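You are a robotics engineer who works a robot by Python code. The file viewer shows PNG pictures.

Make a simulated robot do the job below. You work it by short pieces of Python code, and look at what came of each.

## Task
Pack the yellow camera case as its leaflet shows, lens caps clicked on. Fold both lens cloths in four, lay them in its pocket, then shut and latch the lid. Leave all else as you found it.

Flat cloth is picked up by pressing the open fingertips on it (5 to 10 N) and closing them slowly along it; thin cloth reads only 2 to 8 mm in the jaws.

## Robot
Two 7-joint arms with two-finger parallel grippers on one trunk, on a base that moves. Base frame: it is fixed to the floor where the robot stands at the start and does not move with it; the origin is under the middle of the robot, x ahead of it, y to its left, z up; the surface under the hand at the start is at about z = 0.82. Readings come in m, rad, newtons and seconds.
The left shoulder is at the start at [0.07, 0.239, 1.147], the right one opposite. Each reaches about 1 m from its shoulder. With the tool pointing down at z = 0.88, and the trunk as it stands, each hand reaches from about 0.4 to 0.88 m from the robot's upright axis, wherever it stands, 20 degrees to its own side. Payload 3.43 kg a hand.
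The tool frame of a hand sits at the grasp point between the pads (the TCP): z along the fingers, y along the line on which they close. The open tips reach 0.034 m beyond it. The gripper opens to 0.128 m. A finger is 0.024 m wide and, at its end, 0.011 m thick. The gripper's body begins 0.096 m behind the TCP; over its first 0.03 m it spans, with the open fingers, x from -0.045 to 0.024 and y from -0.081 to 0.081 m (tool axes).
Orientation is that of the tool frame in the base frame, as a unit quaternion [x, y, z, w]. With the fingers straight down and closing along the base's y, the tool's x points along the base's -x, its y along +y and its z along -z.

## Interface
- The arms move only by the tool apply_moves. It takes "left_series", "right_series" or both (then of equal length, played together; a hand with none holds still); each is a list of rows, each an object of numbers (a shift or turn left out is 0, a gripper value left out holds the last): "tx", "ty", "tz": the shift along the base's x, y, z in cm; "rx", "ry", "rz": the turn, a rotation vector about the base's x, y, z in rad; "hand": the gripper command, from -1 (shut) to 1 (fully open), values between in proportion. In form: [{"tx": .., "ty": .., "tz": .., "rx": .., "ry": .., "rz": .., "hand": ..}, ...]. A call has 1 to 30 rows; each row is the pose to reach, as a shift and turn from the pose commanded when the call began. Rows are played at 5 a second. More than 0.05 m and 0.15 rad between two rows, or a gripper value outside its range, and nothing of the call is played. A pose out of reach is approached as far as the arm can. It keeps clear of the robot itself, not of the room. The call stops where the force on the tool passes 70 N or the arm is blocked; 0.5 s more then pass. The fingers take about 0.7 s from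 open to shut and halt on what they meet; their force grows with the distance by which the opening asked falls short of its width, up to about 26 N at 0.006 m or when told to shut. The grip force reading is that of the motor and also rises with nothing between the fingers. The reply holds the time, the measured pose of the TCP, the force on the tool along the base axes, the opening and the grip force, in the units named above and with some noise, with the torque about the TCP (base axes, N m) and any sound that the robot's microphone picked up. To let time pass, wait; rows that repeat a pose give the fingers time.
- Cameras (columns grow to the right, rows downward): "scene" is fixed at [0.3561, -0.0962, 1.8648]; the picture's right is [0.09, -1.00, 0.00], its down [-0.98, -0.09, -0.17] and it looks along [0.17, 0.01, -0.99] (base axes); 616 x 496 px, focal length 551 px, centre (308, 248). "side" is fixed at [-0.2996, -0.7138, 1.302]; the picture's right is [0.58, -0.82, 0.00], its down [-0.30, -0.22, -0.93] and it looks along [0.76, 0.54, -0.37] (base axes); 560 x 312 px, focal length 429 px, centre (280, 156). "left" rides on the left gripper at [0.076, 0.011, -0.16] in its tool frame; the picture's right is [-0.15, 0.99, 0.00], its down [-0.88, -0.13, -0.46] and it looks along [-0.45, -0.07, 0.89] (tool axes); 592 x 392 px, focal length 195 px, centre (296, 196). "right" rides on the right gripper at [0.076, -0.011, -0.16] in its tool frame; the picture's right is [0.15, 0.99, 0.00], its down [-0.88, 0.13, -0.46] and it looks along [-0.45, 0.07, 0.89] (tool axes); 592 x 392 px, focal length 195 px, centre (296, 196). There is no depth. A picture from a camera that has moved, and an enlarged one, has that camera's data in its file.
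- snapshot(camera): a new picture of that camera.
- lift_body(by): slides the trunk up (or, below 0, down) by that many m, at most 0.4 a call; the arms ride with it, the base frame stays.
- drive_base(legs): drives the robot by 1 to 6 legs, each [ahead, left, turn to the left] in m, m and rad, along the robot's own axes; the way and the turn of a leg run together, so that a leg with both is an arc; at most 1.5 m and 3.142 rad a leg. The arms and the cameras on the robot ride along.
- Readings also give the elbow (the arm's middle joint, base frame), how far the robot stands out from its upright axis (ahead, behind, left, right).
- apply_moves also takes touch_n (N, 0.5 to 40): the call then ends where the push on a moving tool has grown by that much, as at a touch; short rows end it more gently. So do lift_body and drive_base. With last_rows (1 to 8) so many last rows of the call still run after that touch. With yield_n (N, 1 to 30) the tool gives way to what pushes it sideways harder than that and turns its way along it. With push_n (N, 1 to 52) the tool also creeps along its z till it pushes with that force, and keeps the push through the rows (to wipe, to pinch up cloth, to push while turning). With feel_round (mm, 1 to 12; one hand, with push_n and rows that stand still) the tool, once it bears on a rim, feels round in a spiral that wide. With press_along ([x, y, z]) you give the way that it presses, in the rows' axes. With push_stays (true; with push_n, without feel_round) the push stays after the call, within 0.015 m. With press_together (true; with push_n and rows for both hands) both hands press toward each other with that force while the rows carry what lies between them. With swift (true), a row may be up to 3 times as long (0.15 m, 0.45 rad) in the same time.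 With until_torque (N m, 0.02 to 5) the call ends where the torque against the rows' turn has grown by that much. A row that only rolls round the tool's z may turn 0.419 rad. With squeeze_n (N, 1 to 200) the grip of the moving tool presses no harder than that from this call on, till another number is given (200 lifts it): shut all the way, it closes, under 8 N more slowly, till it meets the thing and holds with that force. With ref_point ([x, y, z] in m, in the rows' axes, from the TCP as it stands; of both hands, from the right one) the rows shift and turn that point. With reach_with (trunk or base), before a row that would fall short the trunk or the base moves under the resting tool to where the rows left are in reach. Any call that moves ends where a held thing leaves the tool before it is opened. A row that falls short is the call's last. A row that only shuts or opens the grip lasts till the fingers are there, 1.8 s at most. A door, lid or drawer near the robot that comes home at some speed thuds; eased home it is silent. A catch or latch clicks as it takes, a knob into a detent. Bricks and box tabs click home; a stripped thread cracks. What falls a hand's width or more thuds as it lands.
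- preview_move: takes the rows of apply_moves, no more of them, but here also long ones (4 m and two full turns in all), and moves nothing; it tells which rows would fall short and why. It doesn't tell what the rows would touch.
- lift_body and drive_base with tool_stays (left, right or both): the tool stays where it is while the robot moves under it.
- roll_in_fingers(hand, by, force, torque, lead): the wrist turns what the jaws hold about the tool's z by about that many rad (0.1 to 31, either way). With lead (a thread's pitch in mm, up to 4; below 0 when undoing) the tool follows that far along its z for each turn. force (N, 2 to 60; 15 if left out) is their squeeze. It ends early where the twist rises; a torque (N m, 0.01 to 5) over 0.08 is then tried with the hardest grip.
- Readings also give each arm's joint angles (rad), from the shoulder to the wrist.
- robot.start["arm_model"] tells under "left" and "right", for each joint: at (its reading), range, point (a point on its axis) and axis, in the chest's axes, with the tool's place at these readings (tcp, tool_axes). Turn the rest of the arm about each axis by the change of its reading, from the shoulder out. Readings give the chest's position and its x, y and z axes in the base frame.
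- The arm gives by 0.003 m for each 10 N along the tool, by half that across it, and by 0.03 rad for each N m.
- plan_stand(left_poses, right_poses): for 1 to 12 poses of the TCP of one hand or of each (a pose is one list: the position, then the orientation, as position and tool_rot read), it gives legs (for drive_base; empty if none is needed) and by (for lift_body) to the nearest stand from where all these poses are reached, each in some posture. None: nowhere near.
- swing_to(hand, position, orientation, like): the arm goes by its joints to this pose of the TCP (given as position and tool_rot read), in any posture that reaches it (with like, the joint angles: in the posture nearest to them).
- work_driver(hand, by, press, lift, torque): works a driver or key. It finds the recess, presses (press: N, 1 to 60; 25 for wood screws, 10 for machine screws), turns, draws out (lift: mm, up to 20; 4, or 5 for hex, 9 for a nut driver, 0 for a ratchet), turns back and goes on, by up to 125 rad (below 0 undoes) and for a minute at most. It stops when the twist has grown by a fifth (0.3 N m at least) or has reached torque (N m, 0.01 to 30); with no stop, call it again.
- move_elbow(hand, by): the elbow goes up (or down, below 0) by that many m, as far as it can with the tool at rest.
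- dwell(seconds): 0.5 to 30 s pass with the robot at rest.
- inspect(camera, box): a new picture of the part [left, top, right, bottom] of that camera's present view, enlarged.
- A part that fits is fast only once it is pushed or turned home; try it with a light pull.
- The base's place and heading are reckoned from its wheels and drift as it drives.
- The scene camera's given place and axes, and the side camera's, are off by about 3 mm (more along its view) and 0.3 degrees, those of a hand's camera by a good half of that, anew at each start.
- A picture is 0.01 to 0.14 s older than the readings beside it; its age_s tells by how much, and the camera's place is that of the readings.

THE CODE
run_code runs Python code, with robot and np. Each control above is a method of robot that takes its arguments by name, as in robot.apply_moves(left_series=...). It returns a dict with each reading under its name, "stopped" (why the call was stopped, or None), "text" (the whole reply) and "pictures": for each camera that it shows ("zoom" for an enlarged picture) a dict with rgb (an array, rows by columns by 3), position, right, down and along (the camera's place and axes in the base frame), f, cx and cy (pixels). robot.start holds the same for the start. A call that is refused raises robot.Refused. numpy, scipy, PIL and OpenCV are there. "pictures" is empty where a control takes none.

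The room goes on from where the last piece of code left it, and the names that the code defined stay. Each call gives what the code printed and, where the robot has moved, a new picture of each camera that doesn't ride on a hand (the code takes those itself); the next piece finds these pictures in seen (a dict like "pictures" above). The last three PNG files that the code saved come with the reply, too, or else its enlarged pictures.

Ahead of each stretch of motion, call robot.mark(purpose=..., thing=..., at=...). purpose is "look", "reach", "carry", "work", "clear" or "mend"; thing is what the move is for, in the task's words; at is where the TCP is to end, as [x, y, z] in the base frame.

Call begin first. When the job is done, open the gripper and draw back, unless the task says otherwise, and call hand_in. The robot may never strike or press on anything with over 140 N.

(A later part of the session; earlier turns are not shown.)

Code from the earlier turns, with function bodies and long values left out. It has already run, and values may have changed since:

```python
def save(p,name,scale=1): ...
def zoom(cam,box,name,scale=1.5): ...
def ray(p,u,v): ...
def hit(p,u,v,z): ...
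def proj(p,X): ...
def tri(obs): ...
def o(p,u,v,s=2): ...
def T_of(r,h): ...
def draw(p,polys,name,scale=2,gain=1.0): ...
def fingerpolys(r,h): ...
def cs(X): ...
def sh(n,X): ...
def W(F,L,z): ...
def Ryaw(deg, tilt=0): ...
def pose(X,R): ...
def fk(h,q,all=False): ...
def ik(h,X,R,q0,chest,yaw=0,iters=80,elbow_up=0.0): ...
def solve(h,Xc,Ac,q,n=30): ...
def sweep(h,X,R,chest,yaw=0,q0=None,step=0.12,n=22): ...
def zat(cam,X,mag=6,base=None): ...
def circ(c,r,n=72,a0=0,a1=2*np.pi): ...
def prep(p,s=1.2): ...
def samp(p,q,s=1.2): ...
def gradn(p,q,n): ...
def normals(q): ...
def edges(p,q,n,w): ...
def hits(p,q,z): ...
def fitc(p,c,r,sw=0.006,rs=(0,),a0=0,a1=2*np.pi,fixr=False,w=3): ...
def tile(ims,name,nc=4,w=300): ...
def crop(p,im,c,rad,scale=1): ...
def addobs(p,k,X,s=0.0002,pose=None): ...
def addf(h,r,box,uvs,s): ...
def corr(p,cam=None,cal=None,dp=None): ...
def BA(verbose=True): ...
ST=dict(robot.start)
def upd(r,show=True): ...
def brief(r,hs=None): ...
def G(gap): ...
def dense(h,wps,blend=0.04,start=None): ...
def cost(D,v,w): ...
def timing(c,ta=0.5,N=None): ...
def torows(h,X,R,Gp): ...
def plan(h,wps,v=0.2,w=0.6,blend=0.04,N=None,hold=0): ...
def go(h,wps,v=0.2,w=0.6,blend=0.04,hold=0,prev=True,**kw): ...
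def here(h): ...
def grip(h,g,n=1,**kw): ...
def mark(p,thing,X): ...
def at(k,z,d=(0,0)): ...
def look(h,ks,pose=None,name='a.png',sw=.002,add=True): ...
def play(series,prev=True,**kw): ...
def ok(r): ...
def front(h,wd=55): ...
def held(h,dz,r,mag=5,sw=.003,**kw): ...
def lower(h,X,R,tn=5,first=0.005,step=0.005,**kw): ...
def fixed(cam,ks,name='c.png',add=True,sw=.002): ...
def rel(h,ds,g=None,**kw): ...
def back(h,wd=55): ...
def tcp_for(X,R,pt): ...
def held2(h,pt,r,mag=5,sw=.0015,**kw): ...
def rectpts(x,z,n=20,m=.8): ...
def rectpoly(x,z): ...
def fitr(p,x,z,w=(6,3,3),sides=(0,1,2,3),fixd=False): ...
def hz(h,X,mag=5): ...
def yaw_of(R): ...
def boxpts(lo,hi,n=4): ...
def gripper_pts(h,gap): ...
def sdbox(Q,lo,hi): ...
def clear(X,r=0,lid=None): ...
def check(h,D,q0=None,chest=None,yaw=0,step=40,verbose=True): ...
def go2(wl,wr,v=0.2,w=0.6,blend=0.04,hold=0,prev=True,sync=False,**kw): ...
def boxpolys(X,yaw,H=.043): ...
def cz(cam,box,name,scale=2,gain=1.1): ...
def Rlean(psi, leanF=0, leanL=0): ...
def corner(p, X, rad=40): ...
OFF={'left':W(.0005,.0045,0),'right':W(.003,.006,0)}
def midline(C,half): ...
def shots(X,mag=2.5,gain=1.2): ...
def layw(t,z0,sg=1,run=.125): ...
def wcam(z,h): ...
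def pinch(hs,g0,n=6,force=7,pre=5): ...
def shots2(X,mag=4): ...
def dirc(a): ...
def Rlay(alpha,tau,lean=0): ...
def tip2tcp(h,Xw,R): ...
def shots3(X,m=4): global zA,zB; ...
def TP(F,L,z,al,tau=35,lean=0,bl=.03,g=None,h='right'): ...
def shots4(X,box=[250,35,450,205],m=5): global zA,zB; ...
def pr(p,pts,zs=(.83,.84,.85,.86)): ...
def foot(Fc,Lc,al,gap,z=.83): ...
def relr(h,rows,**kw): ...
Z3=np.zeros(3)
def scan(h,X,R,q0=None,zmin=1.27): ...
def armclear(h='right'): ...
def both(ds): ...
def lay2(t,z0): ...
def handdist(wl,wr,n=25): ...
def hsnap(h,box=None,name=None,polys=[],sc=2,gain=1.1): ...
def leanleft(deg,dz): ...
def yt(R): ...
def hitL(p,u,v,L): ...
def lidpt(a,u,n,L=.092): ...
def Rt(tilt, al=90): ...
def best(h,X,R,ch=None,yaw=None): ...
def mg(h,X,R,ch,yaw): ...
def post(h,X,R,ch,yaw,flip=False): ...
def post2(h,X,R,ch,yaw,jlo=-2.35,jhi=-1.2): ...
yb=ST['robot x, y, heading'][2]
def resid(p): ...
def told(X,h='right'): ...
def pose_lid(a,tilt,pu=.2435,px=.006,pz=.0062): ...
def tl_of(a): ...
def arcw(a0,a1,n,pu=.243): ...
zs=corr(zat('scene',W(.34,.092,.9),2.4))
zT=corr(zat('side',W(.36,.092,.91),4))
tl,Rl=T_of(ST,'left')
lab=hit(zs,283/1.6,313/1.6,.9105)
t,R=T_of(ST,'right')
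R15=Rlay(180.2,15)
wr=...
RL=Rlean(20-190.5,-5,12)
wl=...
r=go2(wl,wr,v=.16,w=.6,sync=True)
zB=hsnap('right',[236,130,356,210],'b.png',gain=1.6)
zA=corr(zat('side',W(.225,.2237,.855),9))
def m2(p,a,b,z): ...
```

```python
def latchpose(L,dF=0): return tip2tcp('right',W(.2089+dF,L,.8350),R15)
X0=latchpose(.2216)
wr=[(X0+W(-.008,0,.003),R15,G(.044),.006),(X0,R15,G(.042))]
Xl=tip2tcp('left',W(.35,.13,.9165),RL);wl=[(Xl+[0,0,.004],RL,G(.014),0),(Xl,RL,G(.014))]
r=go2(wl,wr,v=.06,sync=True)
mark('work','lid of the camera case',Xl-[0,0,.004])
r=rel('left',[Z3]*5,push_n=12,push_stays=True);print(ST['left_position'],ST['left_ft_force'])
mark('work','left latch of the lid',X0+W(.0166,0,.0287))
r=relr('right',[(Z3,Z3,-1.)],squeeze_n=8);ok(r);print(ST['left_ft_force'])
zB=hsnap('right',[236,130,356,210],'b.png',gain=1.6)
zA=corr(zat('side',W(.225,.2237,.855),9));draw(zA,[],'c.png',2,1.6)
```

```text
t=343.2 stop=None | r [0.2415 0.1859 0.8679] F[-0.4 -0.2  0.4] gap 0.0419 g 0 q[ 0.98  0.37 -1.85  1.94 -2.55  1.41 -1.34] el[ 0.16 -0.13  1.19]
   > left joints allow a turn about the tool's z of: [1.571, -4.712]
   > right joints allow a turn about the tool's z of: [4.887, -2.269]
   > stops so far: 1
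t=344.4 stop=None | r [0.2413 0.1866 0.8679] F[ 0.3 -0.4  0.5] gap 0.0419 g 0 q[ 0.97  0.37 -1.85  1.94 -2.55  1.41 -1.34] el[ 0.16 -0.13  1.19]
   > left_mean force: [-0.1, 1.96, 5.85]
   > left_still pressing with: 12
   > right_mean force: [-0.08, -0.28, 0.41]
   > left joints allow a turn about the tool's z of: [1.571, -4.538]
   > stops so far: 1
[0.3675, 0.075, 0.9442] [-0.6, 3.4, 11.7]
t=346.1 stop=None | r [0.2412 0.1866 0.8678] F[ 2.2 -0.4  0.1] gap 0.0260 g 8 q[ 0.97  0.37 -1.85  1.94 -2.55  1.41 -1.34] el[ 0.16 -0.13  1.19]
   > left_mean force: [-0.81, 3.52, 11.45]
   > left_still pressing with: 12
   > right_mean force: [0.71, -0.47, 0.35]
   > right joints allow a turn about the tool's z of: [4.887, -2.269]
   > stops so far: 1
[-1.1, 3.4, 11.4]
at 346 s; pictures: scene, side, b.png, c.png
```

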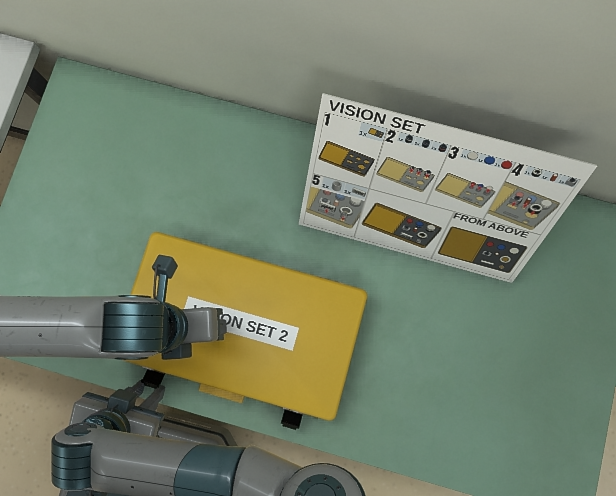

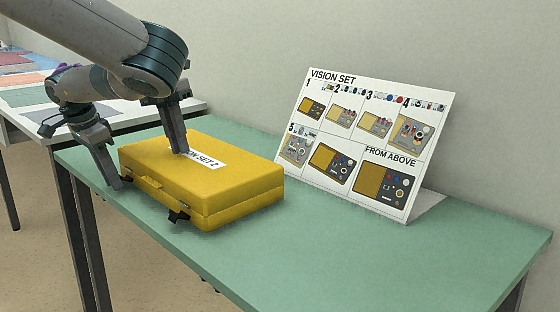

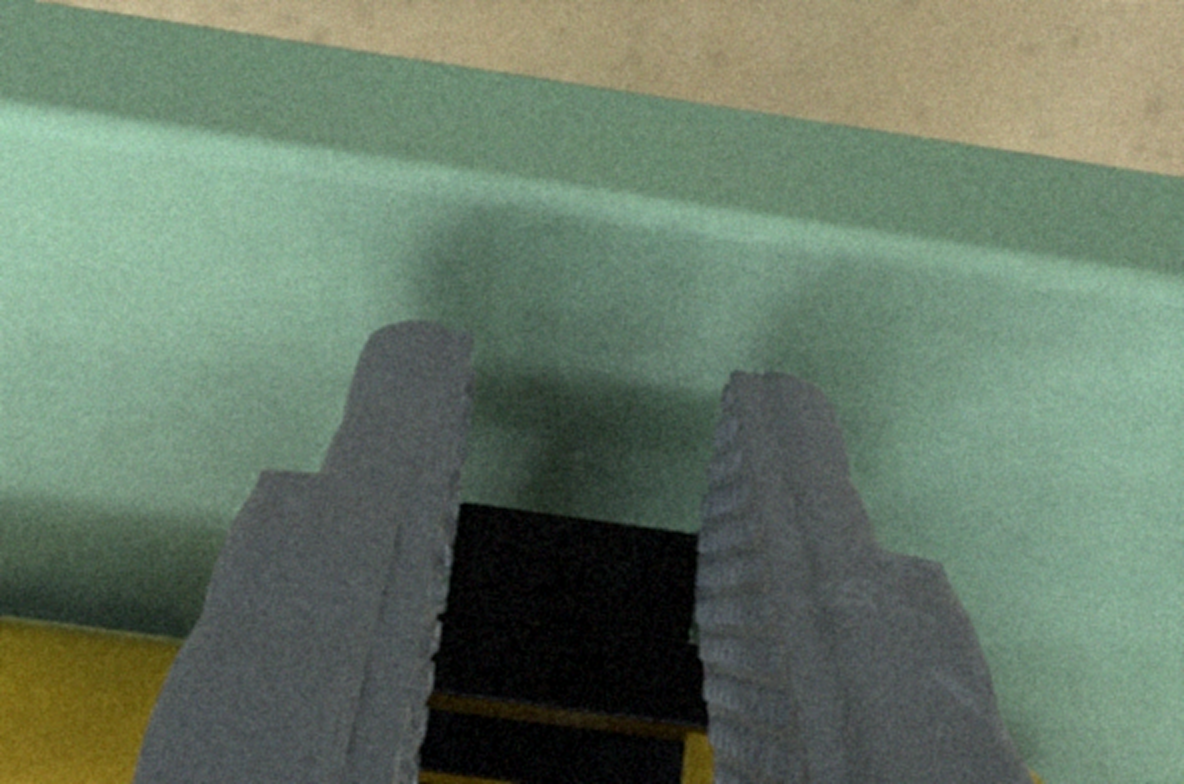

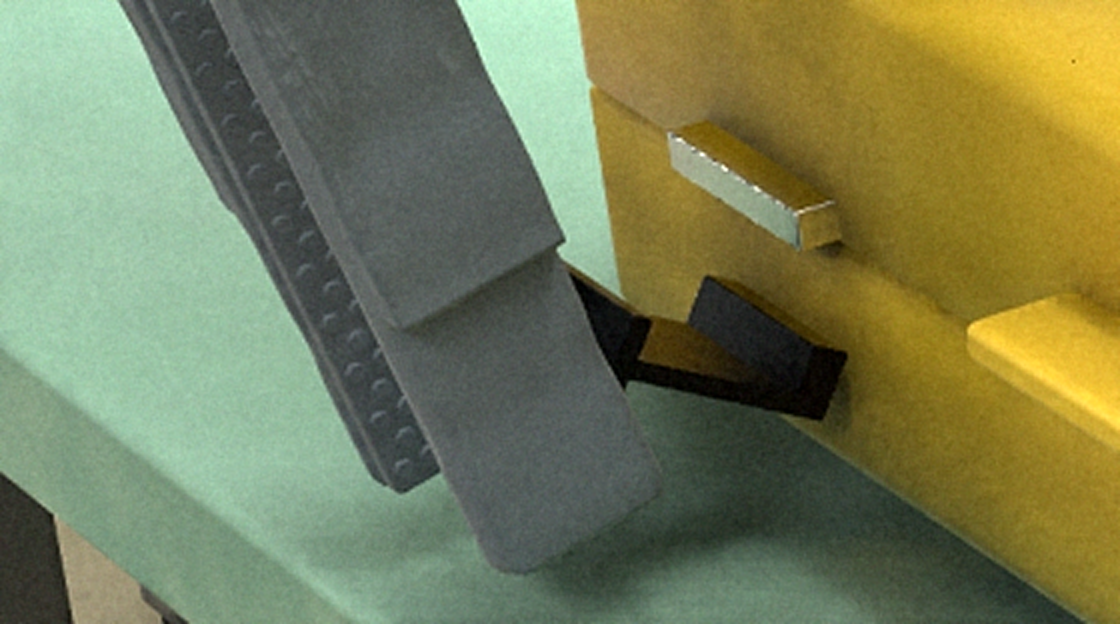

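```python
def larc(th): th=np.radians(th);return W(.033*(1-np.cos(th)),0,.033*np.sin(th))
r=rel('right',[larc(a) for a in np.linspace(0,60,9)[1:]],touch_n=14);print(r['stopped'],r.get('heard'),ST['right_ft_force'],ST['right_finger_gap'],np.round(cs(here('right')-X0),4),ST['left_ft_force'])
zB=hsnap('right',[236,130,356,210],'b.png',gain=1.6)
zA=corr(zat('side',W(.235,.2237,.86),9));draw(zA,[],'c.png',2,1.6)
```

```text
t=348.4 stop=None | r [0.2566 0.1839 0.8959] F[-1.4  1.  -1.8] gap 0.0260 g 8 q[ 1.02  0.38 -1.82  1.96 -2.48  1.44 -1.36] el[ 0.16 -0.13  1.21]
   > left_still pressing with: 12
   > right joints allow a turn about the tool's z of: [4.887, -2.269]
   > heard: click
   > stops so far: 1
None click [-1.4, 1.0, -1.8] 0.026 [0.0157 0.     0.0281] [-0.8, 3.3, 11.1]
at 348 s; pictures: scene, side, b.png, c.png
```

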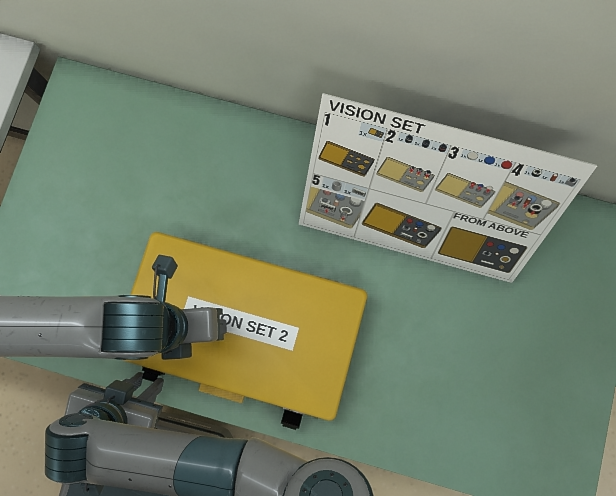

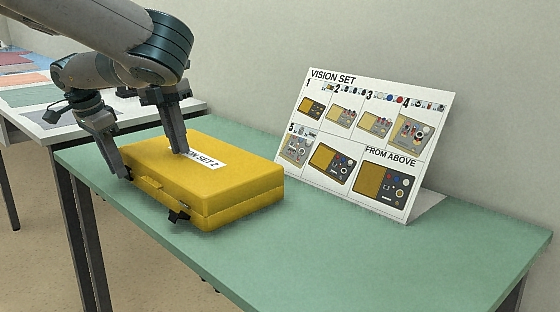

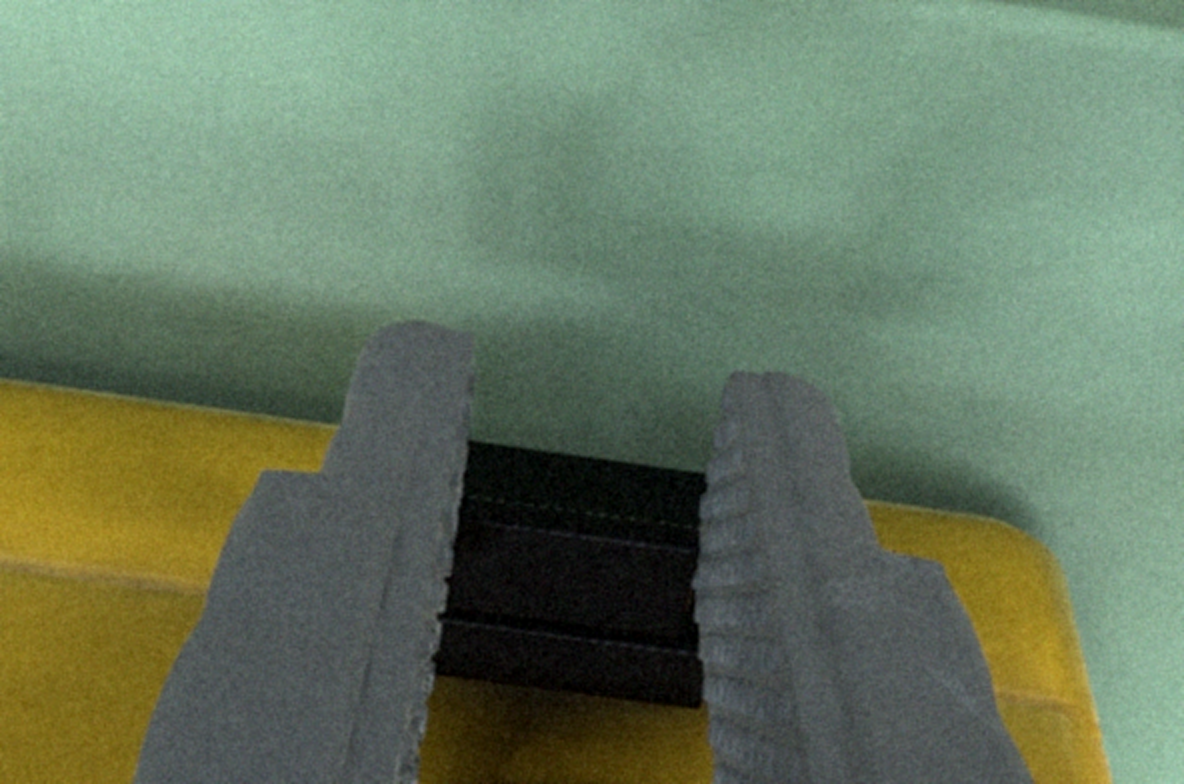

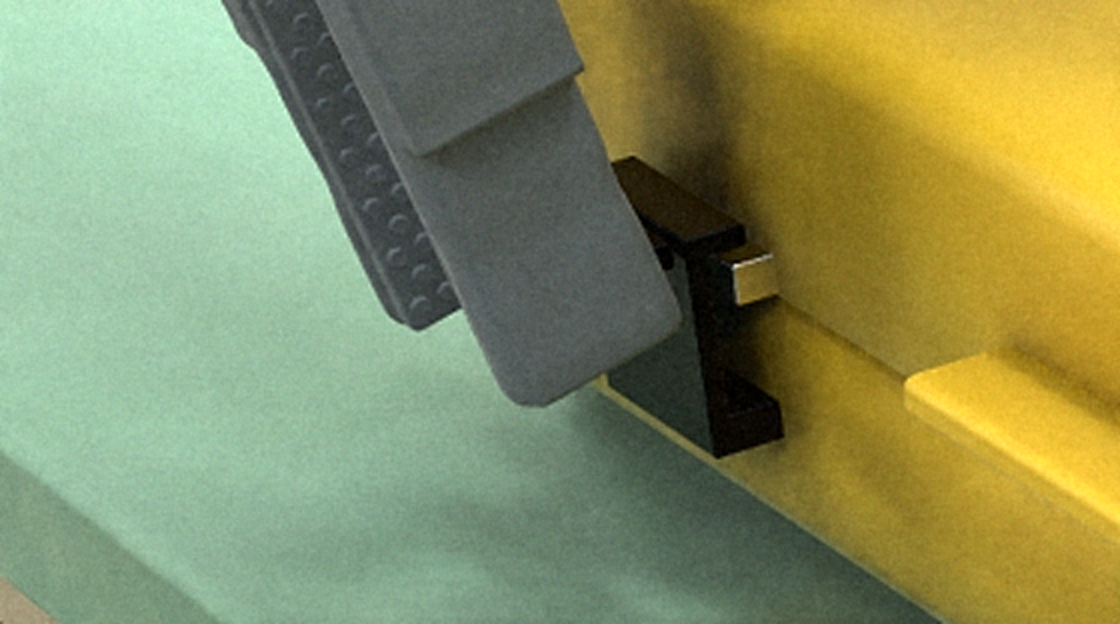

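```python
r=rel('right',[W(.0015,0,.0007),W(.003,0,.0012)],touch_n=5);print(r['stopped'],r.get('heard'),ST['right_ft_force'],np.round(cs(here('right')-X0),4))
t,R=T_of(ST,'right');X1=latchpose(-.038)
wr=[(t+W(-.001,0,0),R,G(.044),0),(t+W(-.035,-.005,.002),R,G(.044),.015),(X1+W(-.022,.03,.02),R15,G(.044),.02),(X1+W(-.012,0,.006),R15,G(.044))]
check('right',dense('right',wr),yaw=yb)
mark('reach','right latch of the lid',X1)
r=go('right',wr,v=.16);ok(r);print(ST['left_ft_force'])
zB=hsnap('right',[236,130,356,210],'b.png',gain=1.6)
zA=corr(zat('side',W(.225,-.0375,.855),8));draw(zA,[],'c.png',2,1.6)
zL=corr(zat('side',W(.24,.2237,.86),10));draw(zL,[],'a.png',2,1.6)
```

```text
t=349.6 stop=stopped in row 2 (right hand): the force on the tool changed by as much as was asked; the commanded pose now lies on the row's line, as far along as the tool got | r [0.2568 0.1838 0.896 ] F[-2.4  1.3 -0.7] gap 0.0260 g 8 q[ 1.03  0.38 -1.82  1.96 -2.48  1.44 -1.36] el[ 0.17 -0.13  1.21]
   > left_still pressing with: 12
   > right joints allow a turn about the tool's z of: [4.887, -2.269]
   > stops so far: 1
   > stopped in row 2 (right hand): the force on the tool changed by as much as was asked; the commanded pose now lies on the row's line, as far along as the tool got
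stopped in row 2 (right hand): the force on the tool changed by as much as was asked; the commanded pose now lies on the row's line, as far along as the tool got None [-2.4, 1.3, -0.7] [ 0.0159 -0.      0.0282]
right {'hand-lid': (0.006, 0.2), 'hand-case': (0.015, 0.4)} q end [ 1.03  0.98 -1.96  2.12 -2.65  1.06 -1.56] elbow [ 0.01 -0.32  1.28] margin [1.94 0.79 0.6  0.33 0.21 0.54 1.44]
t=352.7 stop=None | r [ 0.1817 -0.0668  0.8741] F[ 0.2 -0.1  0.5] gap 0.0439 g 0 q[ 1.03  0.98 -1.97  2.13 -2.66  1.07 -1.55] el[ 0.01 -0.32  1.28]
   > left_still pressing with: 12
   > right joints allow a turn about the tool's z of: [5.76, -1.92]
   > stops so far: 1
[-0.9, 4.2, 11.5]
at 353 s; pictures: scene, side, b.png, c.png, a.png
```

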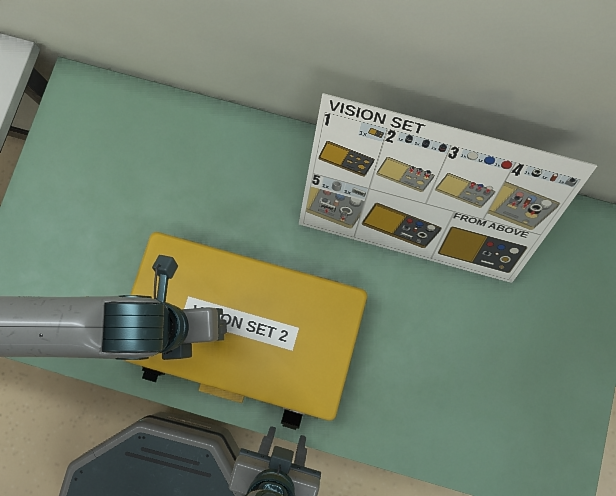

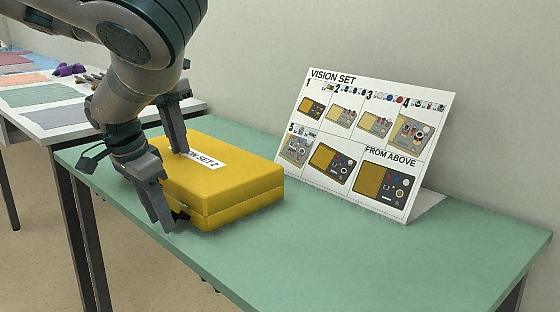

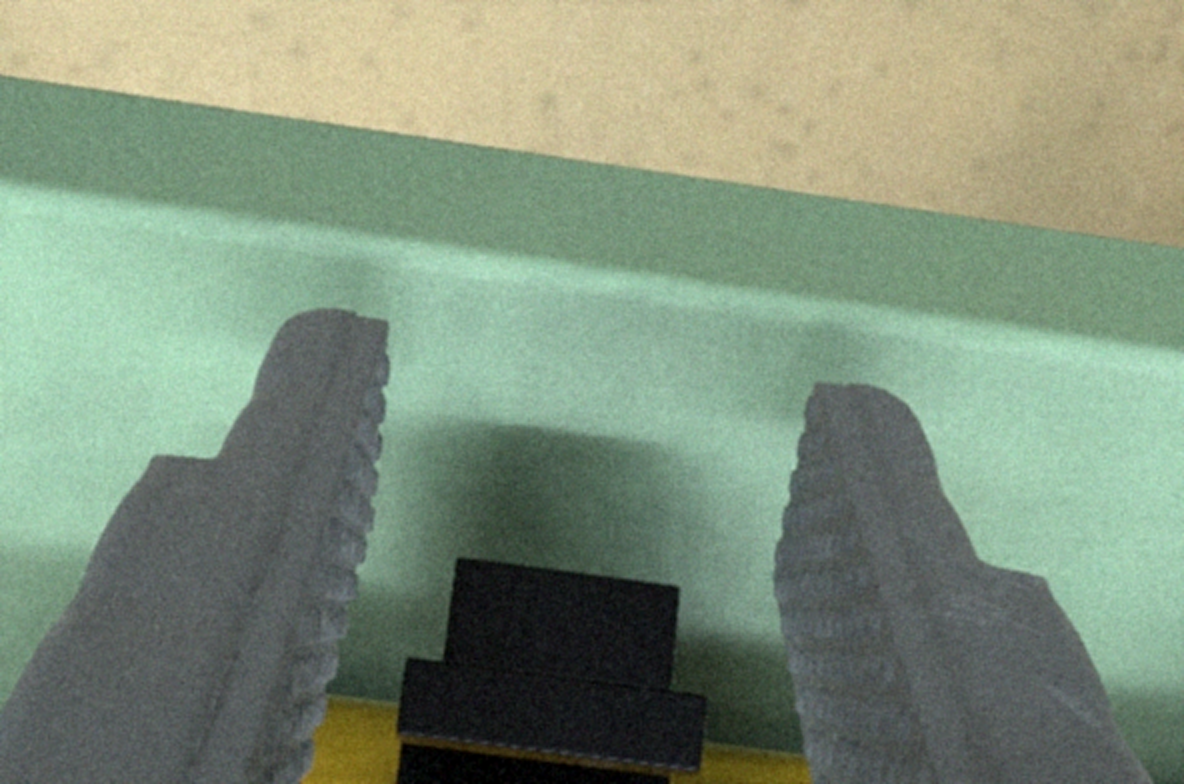

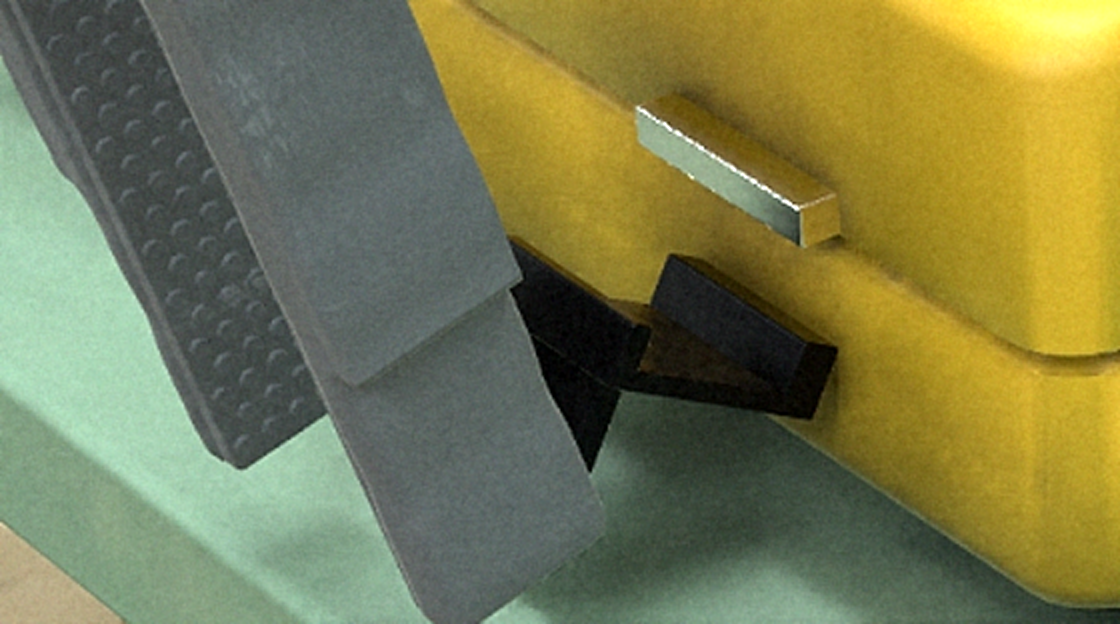

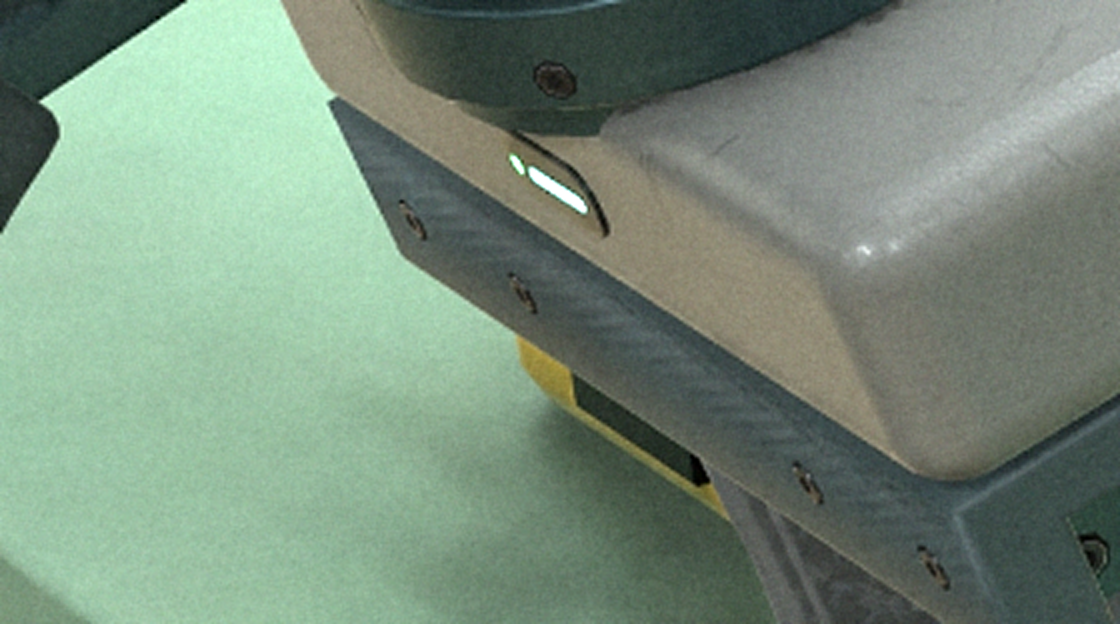

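```python
a_=m2(zB,(457,558),(679,587),.8415);b_=m2(zB,(407,658),(706,695),.8532);print(a_,b_)
dF=float((a_[0][0]-.2122+b_[0][0]-.2178)/2);Lr=float((a_[0][1]+b_[0][1])/2);print(dF,Lr);assert abs(dF)<.003 and abs(Lr+.038)<.003
X0=latchpose(Lr,dF)
r=go('right',[(X0,R15,G(.042))],v=.06)
mark('work','right latch of the lid',X0+W(.0166,0,.0287))
r=relr('right',[(Z3,Z3,-1.)],squeeze_n=8)
if .023<ST['right_finger_gap']<.028:
    r=rel('right',[larc(a) for a in np.linspace(0,60,9)[1:]]+[larc(60)+W(.0015,0,.0007)],touch_n=10);print(r['stopped'],r.get('heard'),ST['right_ft_force'],np.round(cs(here('right')-X0),4),ST['left_ft_force'])
zB=hsnap('right',[236,130,356,210],'b.png',gain=1.6)
zA=corr(zat('side',W(.235,-.0375,.86),8));draw(zA,[],'c.png',2,1.6)
```

```text
(array([ 0.2133, -0.0385,  0.8415]), 0.0255) (array([ 0.2186, -0.0385,  0.8532]), 0.0335)
0.0009499999999999925 -0.0385
t=354.1 stop=None | r [ 0.195  -0.0693  0.8679] F[ 0.  -0.3  0.2] gap 0.0439 g 0 q[ 1.04  0.96 -1.96  2.09 -2.63  1.06 -1.57] el[ 0.02 -0.32  1.28]
   > left_still pressing with: 12
   > right joints allow a turn about the tool's z of: [5.76, -1.745]
   > stops so far: 1
t=355.8 stop=None | r [ 0.1948 -0.0688  0.8679] F[-0.9  2.7 -0.3] gap 0.0260 g 7 q[ 1.04  0.96 -1.96  2.08 -2.62  1.05 -1.58] el[ 0.02 -0.32  1.28]
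   > left_mean force: [-0.71, 4.04, 11.36]
   > left_still pressing with: 12
   > right_mean force: [-0.36, 0.4, 0.07]
   > right joints allow a turn about the tool's z of: [5.76, -1.745]
   > stops so far: 1
t=358.0 stop=None | r [ 0.2104 -0.0718  0.8958] F[-4.5  4.4 -3. ] gap 0.0260 g 7 q[ 1.1   0.98 -1.94  2.11 -2.54  1.07 -1.63] el[ 0.02 -0.32  1.3 ]
   > left_still pressing with: 12
   > right joints allow a turn about the tool's z of: [5.76, -1.745]
   > heard: click
   > stops so far: 1
None click [-4.5, 4.4, -3.0] [0.0159 0.0003 0.028 ] [0.5, 3.8, 11.0]
at 358 s; pictures: scene, side, b.png, c.png
```

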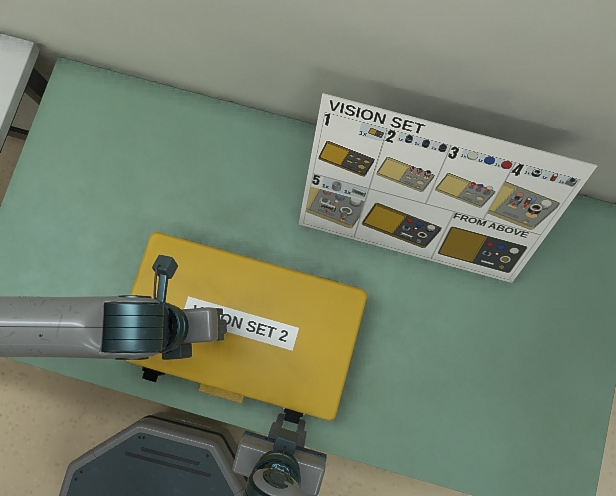

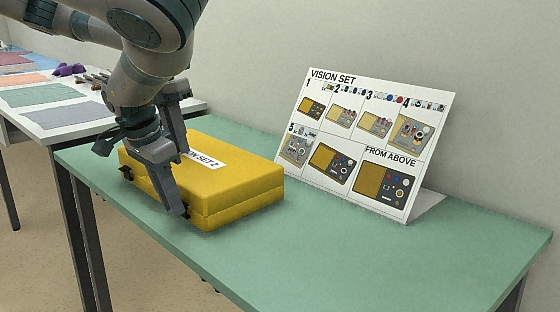

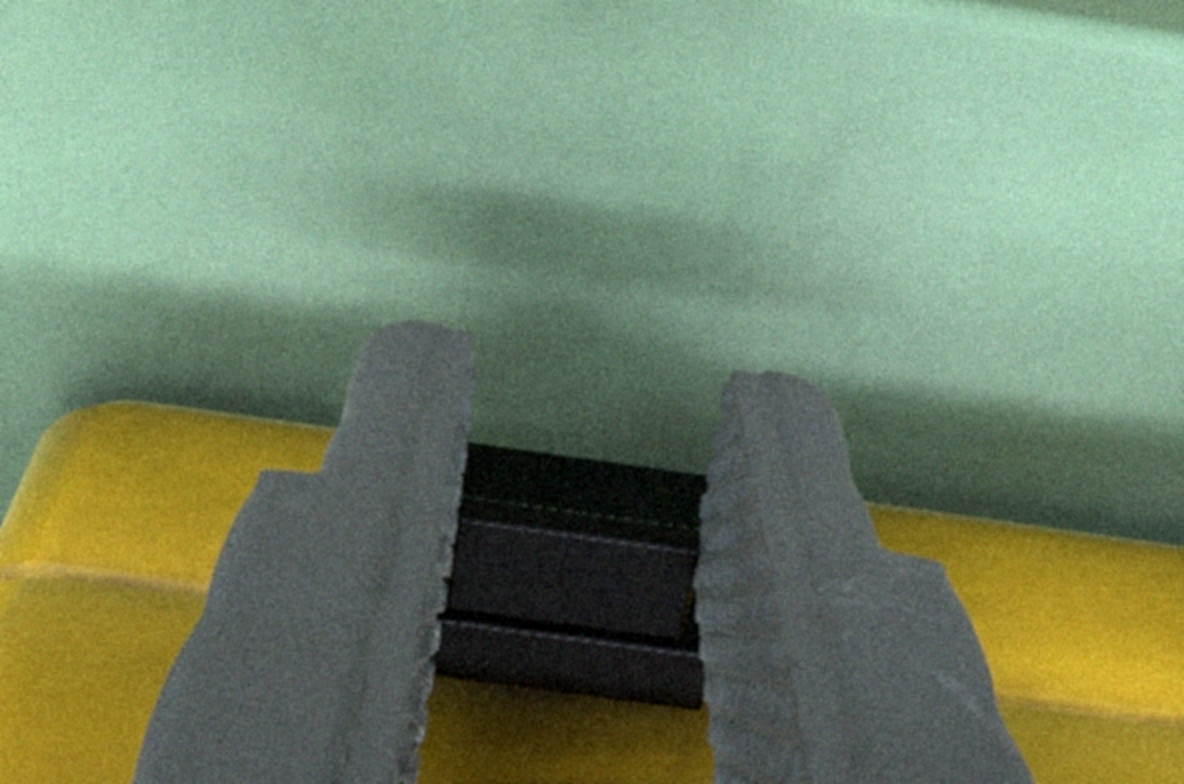

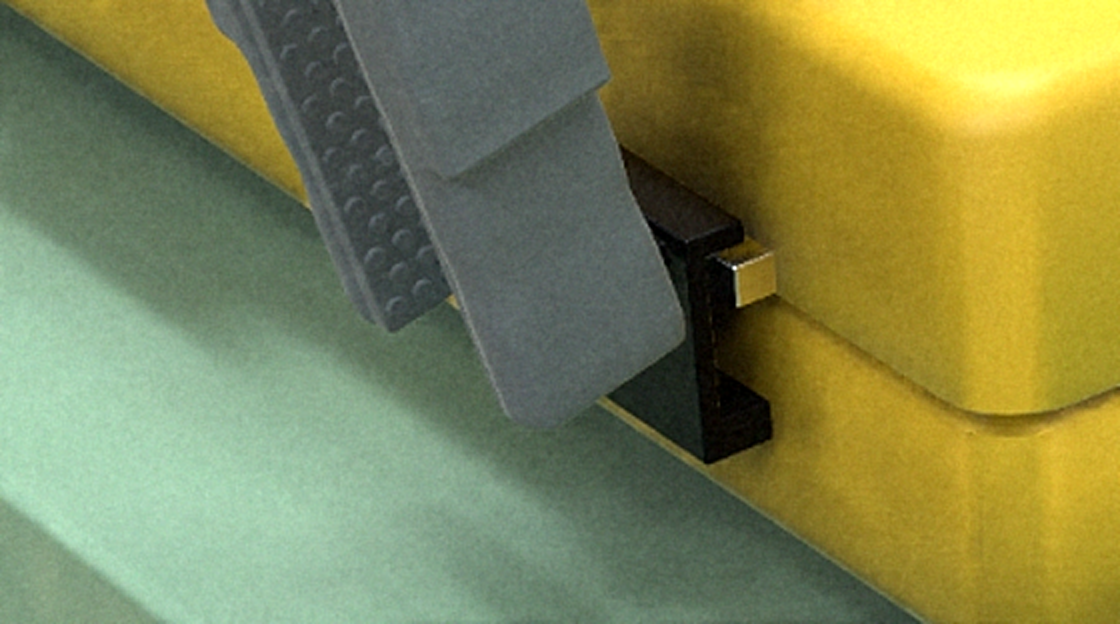

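```python
t,R=T_of(ST,'right');tl,Rl=T_of(ST,'left');R0=Rlay(175,3);RL0=Rlay(25,0)
wr=[(t+W(-.001,0,0),R,G(.05),0),(t+W(-.035,0,.02),R,G(.07),.02),(tip2tcp('right',W(.19,-.16,1.05),R0),R0,1.)]
wl=[(tl+W(0,.001,.006),Rl,G(.02),0),(tl+W(-.005,.015,.05),Rl,G(.05),.02),(tip2tcp('left',W(.27,.36,1.05),RL0),RL0,1.)]
print(handdist(wl,wr));check('right',dense('right',wr),yaw=yb);check('left',dense('left',wl),yaw=yb)
mark('clear','camera case',wr[-1][0])
r=go2(wl,wr,v=.18,w=.6,sync=True,squeeze_n=200);print(r['stopped'],r.get('heard'),ST['left_finger_gap'],ST['right_finger_gap'])
zA=corr(zat('side',W(.24,-.0375,.86),9));zL=corr(zat('side',W(.24,.2237,.86),11))
tile([np.clip(np.asarray(z['rgb']).astype(float)*1.6,0,255).astype('uint8') for z in(zL,zA)],'c.png',2,640)
zs=corr(zat('scene',W(.36,.092,.9),2));draw(zs,[],'a.png',1.6,1.1)
```

```text
(0.128, 0.0)
right {'hand-lid': (0.005, 0.0), 'hand-case': (0.014, 0.2)} q end [ 1.52  1.39 -1.86  2.25 -1.84  1.29 -2.11] elbow [-0.11 -0.38  1.41] margin [1.45 1.18 0.61 0.22 0.3  0.72 0.89]
left {'hand-lid': (-0.005, 0.0), 'hand-case': (0.046, 0.0)} q end [ 1.31  0.51 -1.53  1.97  1.33 -1.58 -1.29] elbow [0.31 0.65 1.33] margin [1.66 0.45 0.98 0.54 1.54 0.43 1.49]
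t=362.8 stop=None | r [ 0.1627 -0.187   1.085 ] F[ 0.3 -0.2  0.8] gap 0.1260 g 0 q[ 1.47  1.39 -1.79  2.27 -1.86  1.31 -2.09] el[-0.11 -0.38  1.41]
   > left joints allow a turn about the tool's z of: [1.745, -4.363]
   > right joints allow a turn about the tool's z of: [5.061, -0.873]
   > stops so far: 1
None None 0.1258 0.126
at 363 s; pictures: scene, side, c.png, a.png
```

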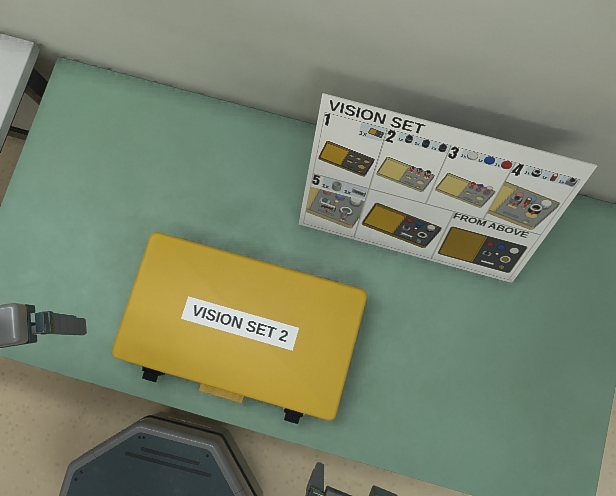

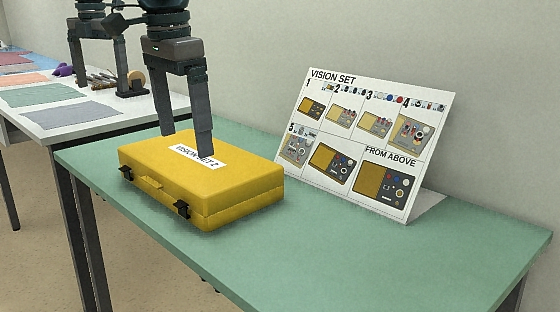

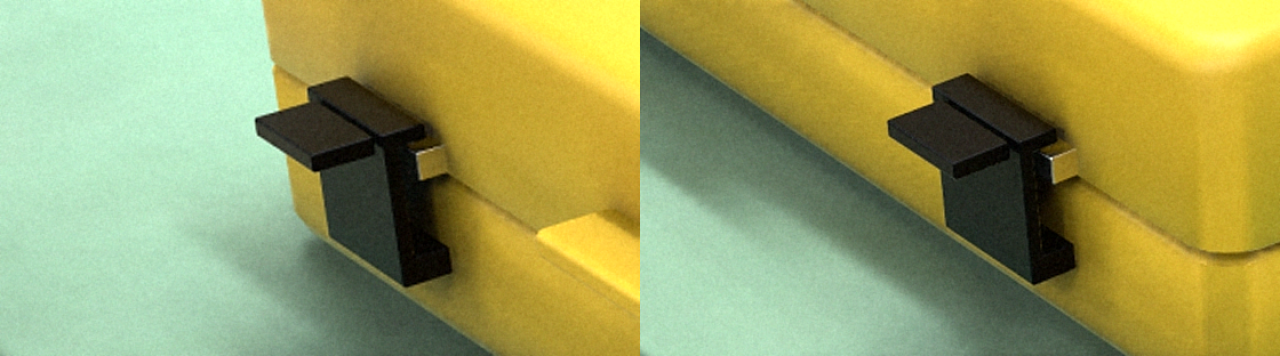

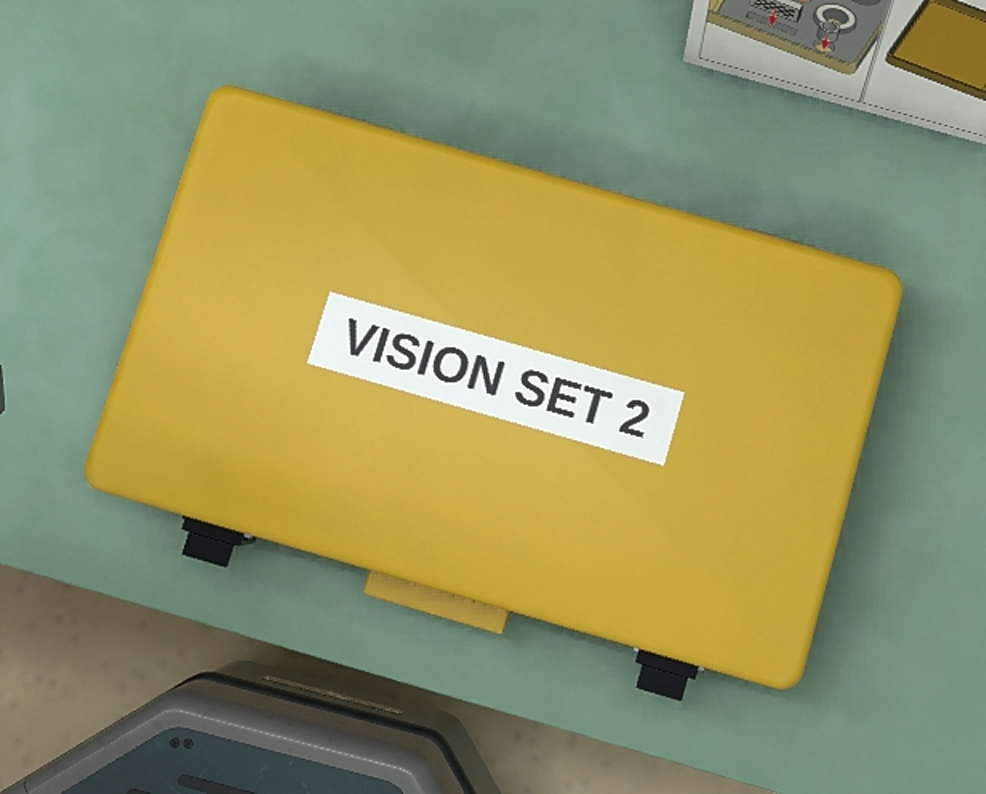

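```python
P0=robot.start['pictures']
now={c:robot.snapshot(camera=c)['pictures'][c] for c in('scene','side')}
tile([np.asarray(P0['scene']['rgb']).astype('uint8'),np.asarray(now['scene']['rgb']).astype('uint8')],'a.png',2,616)
tile([np.asarray(P0['side']['rgb']).astype('uint8'),np.asarray(now['side']['rgb']).astype('uint8')],'b.png',2,640)
```

```text
at 363 s; pictures: a.png, b.png
```

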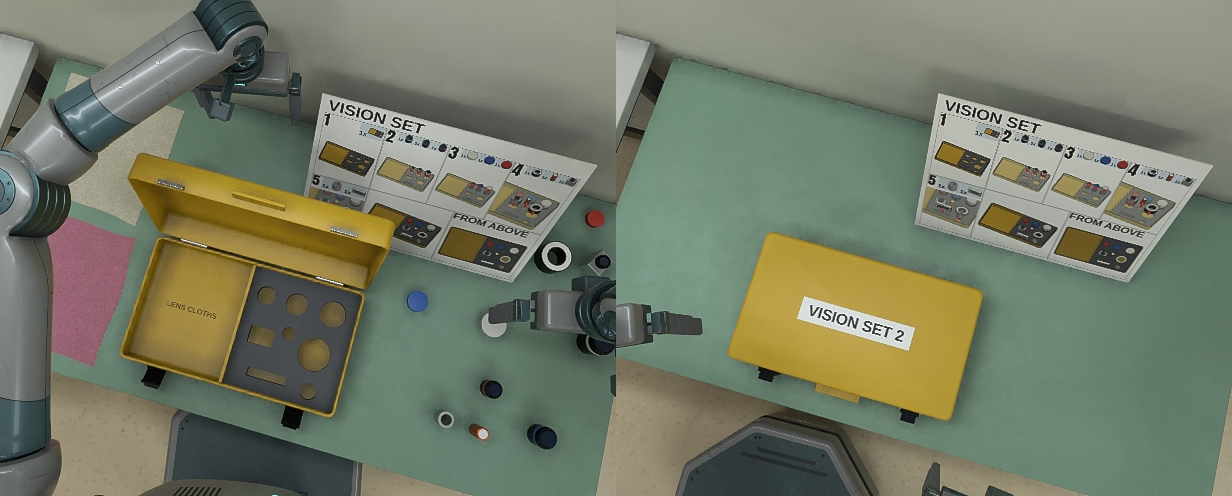

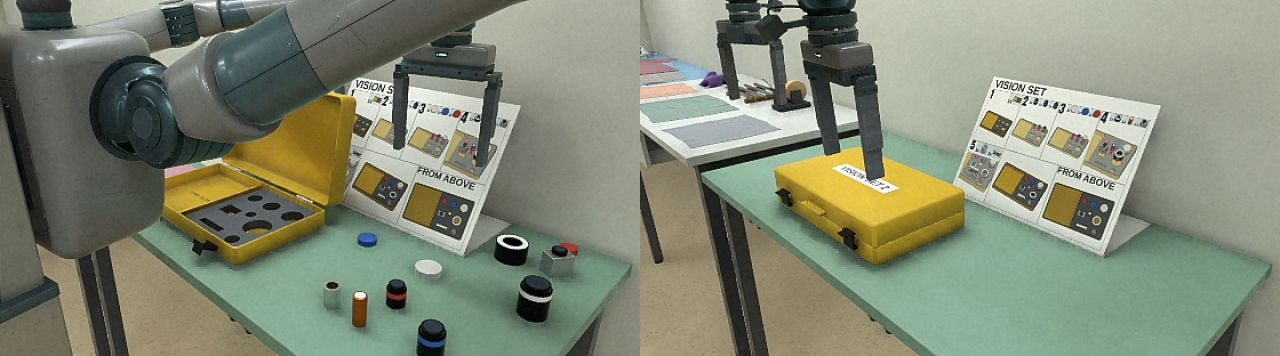

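Request:
hand_in()

```text
Handed in.
```

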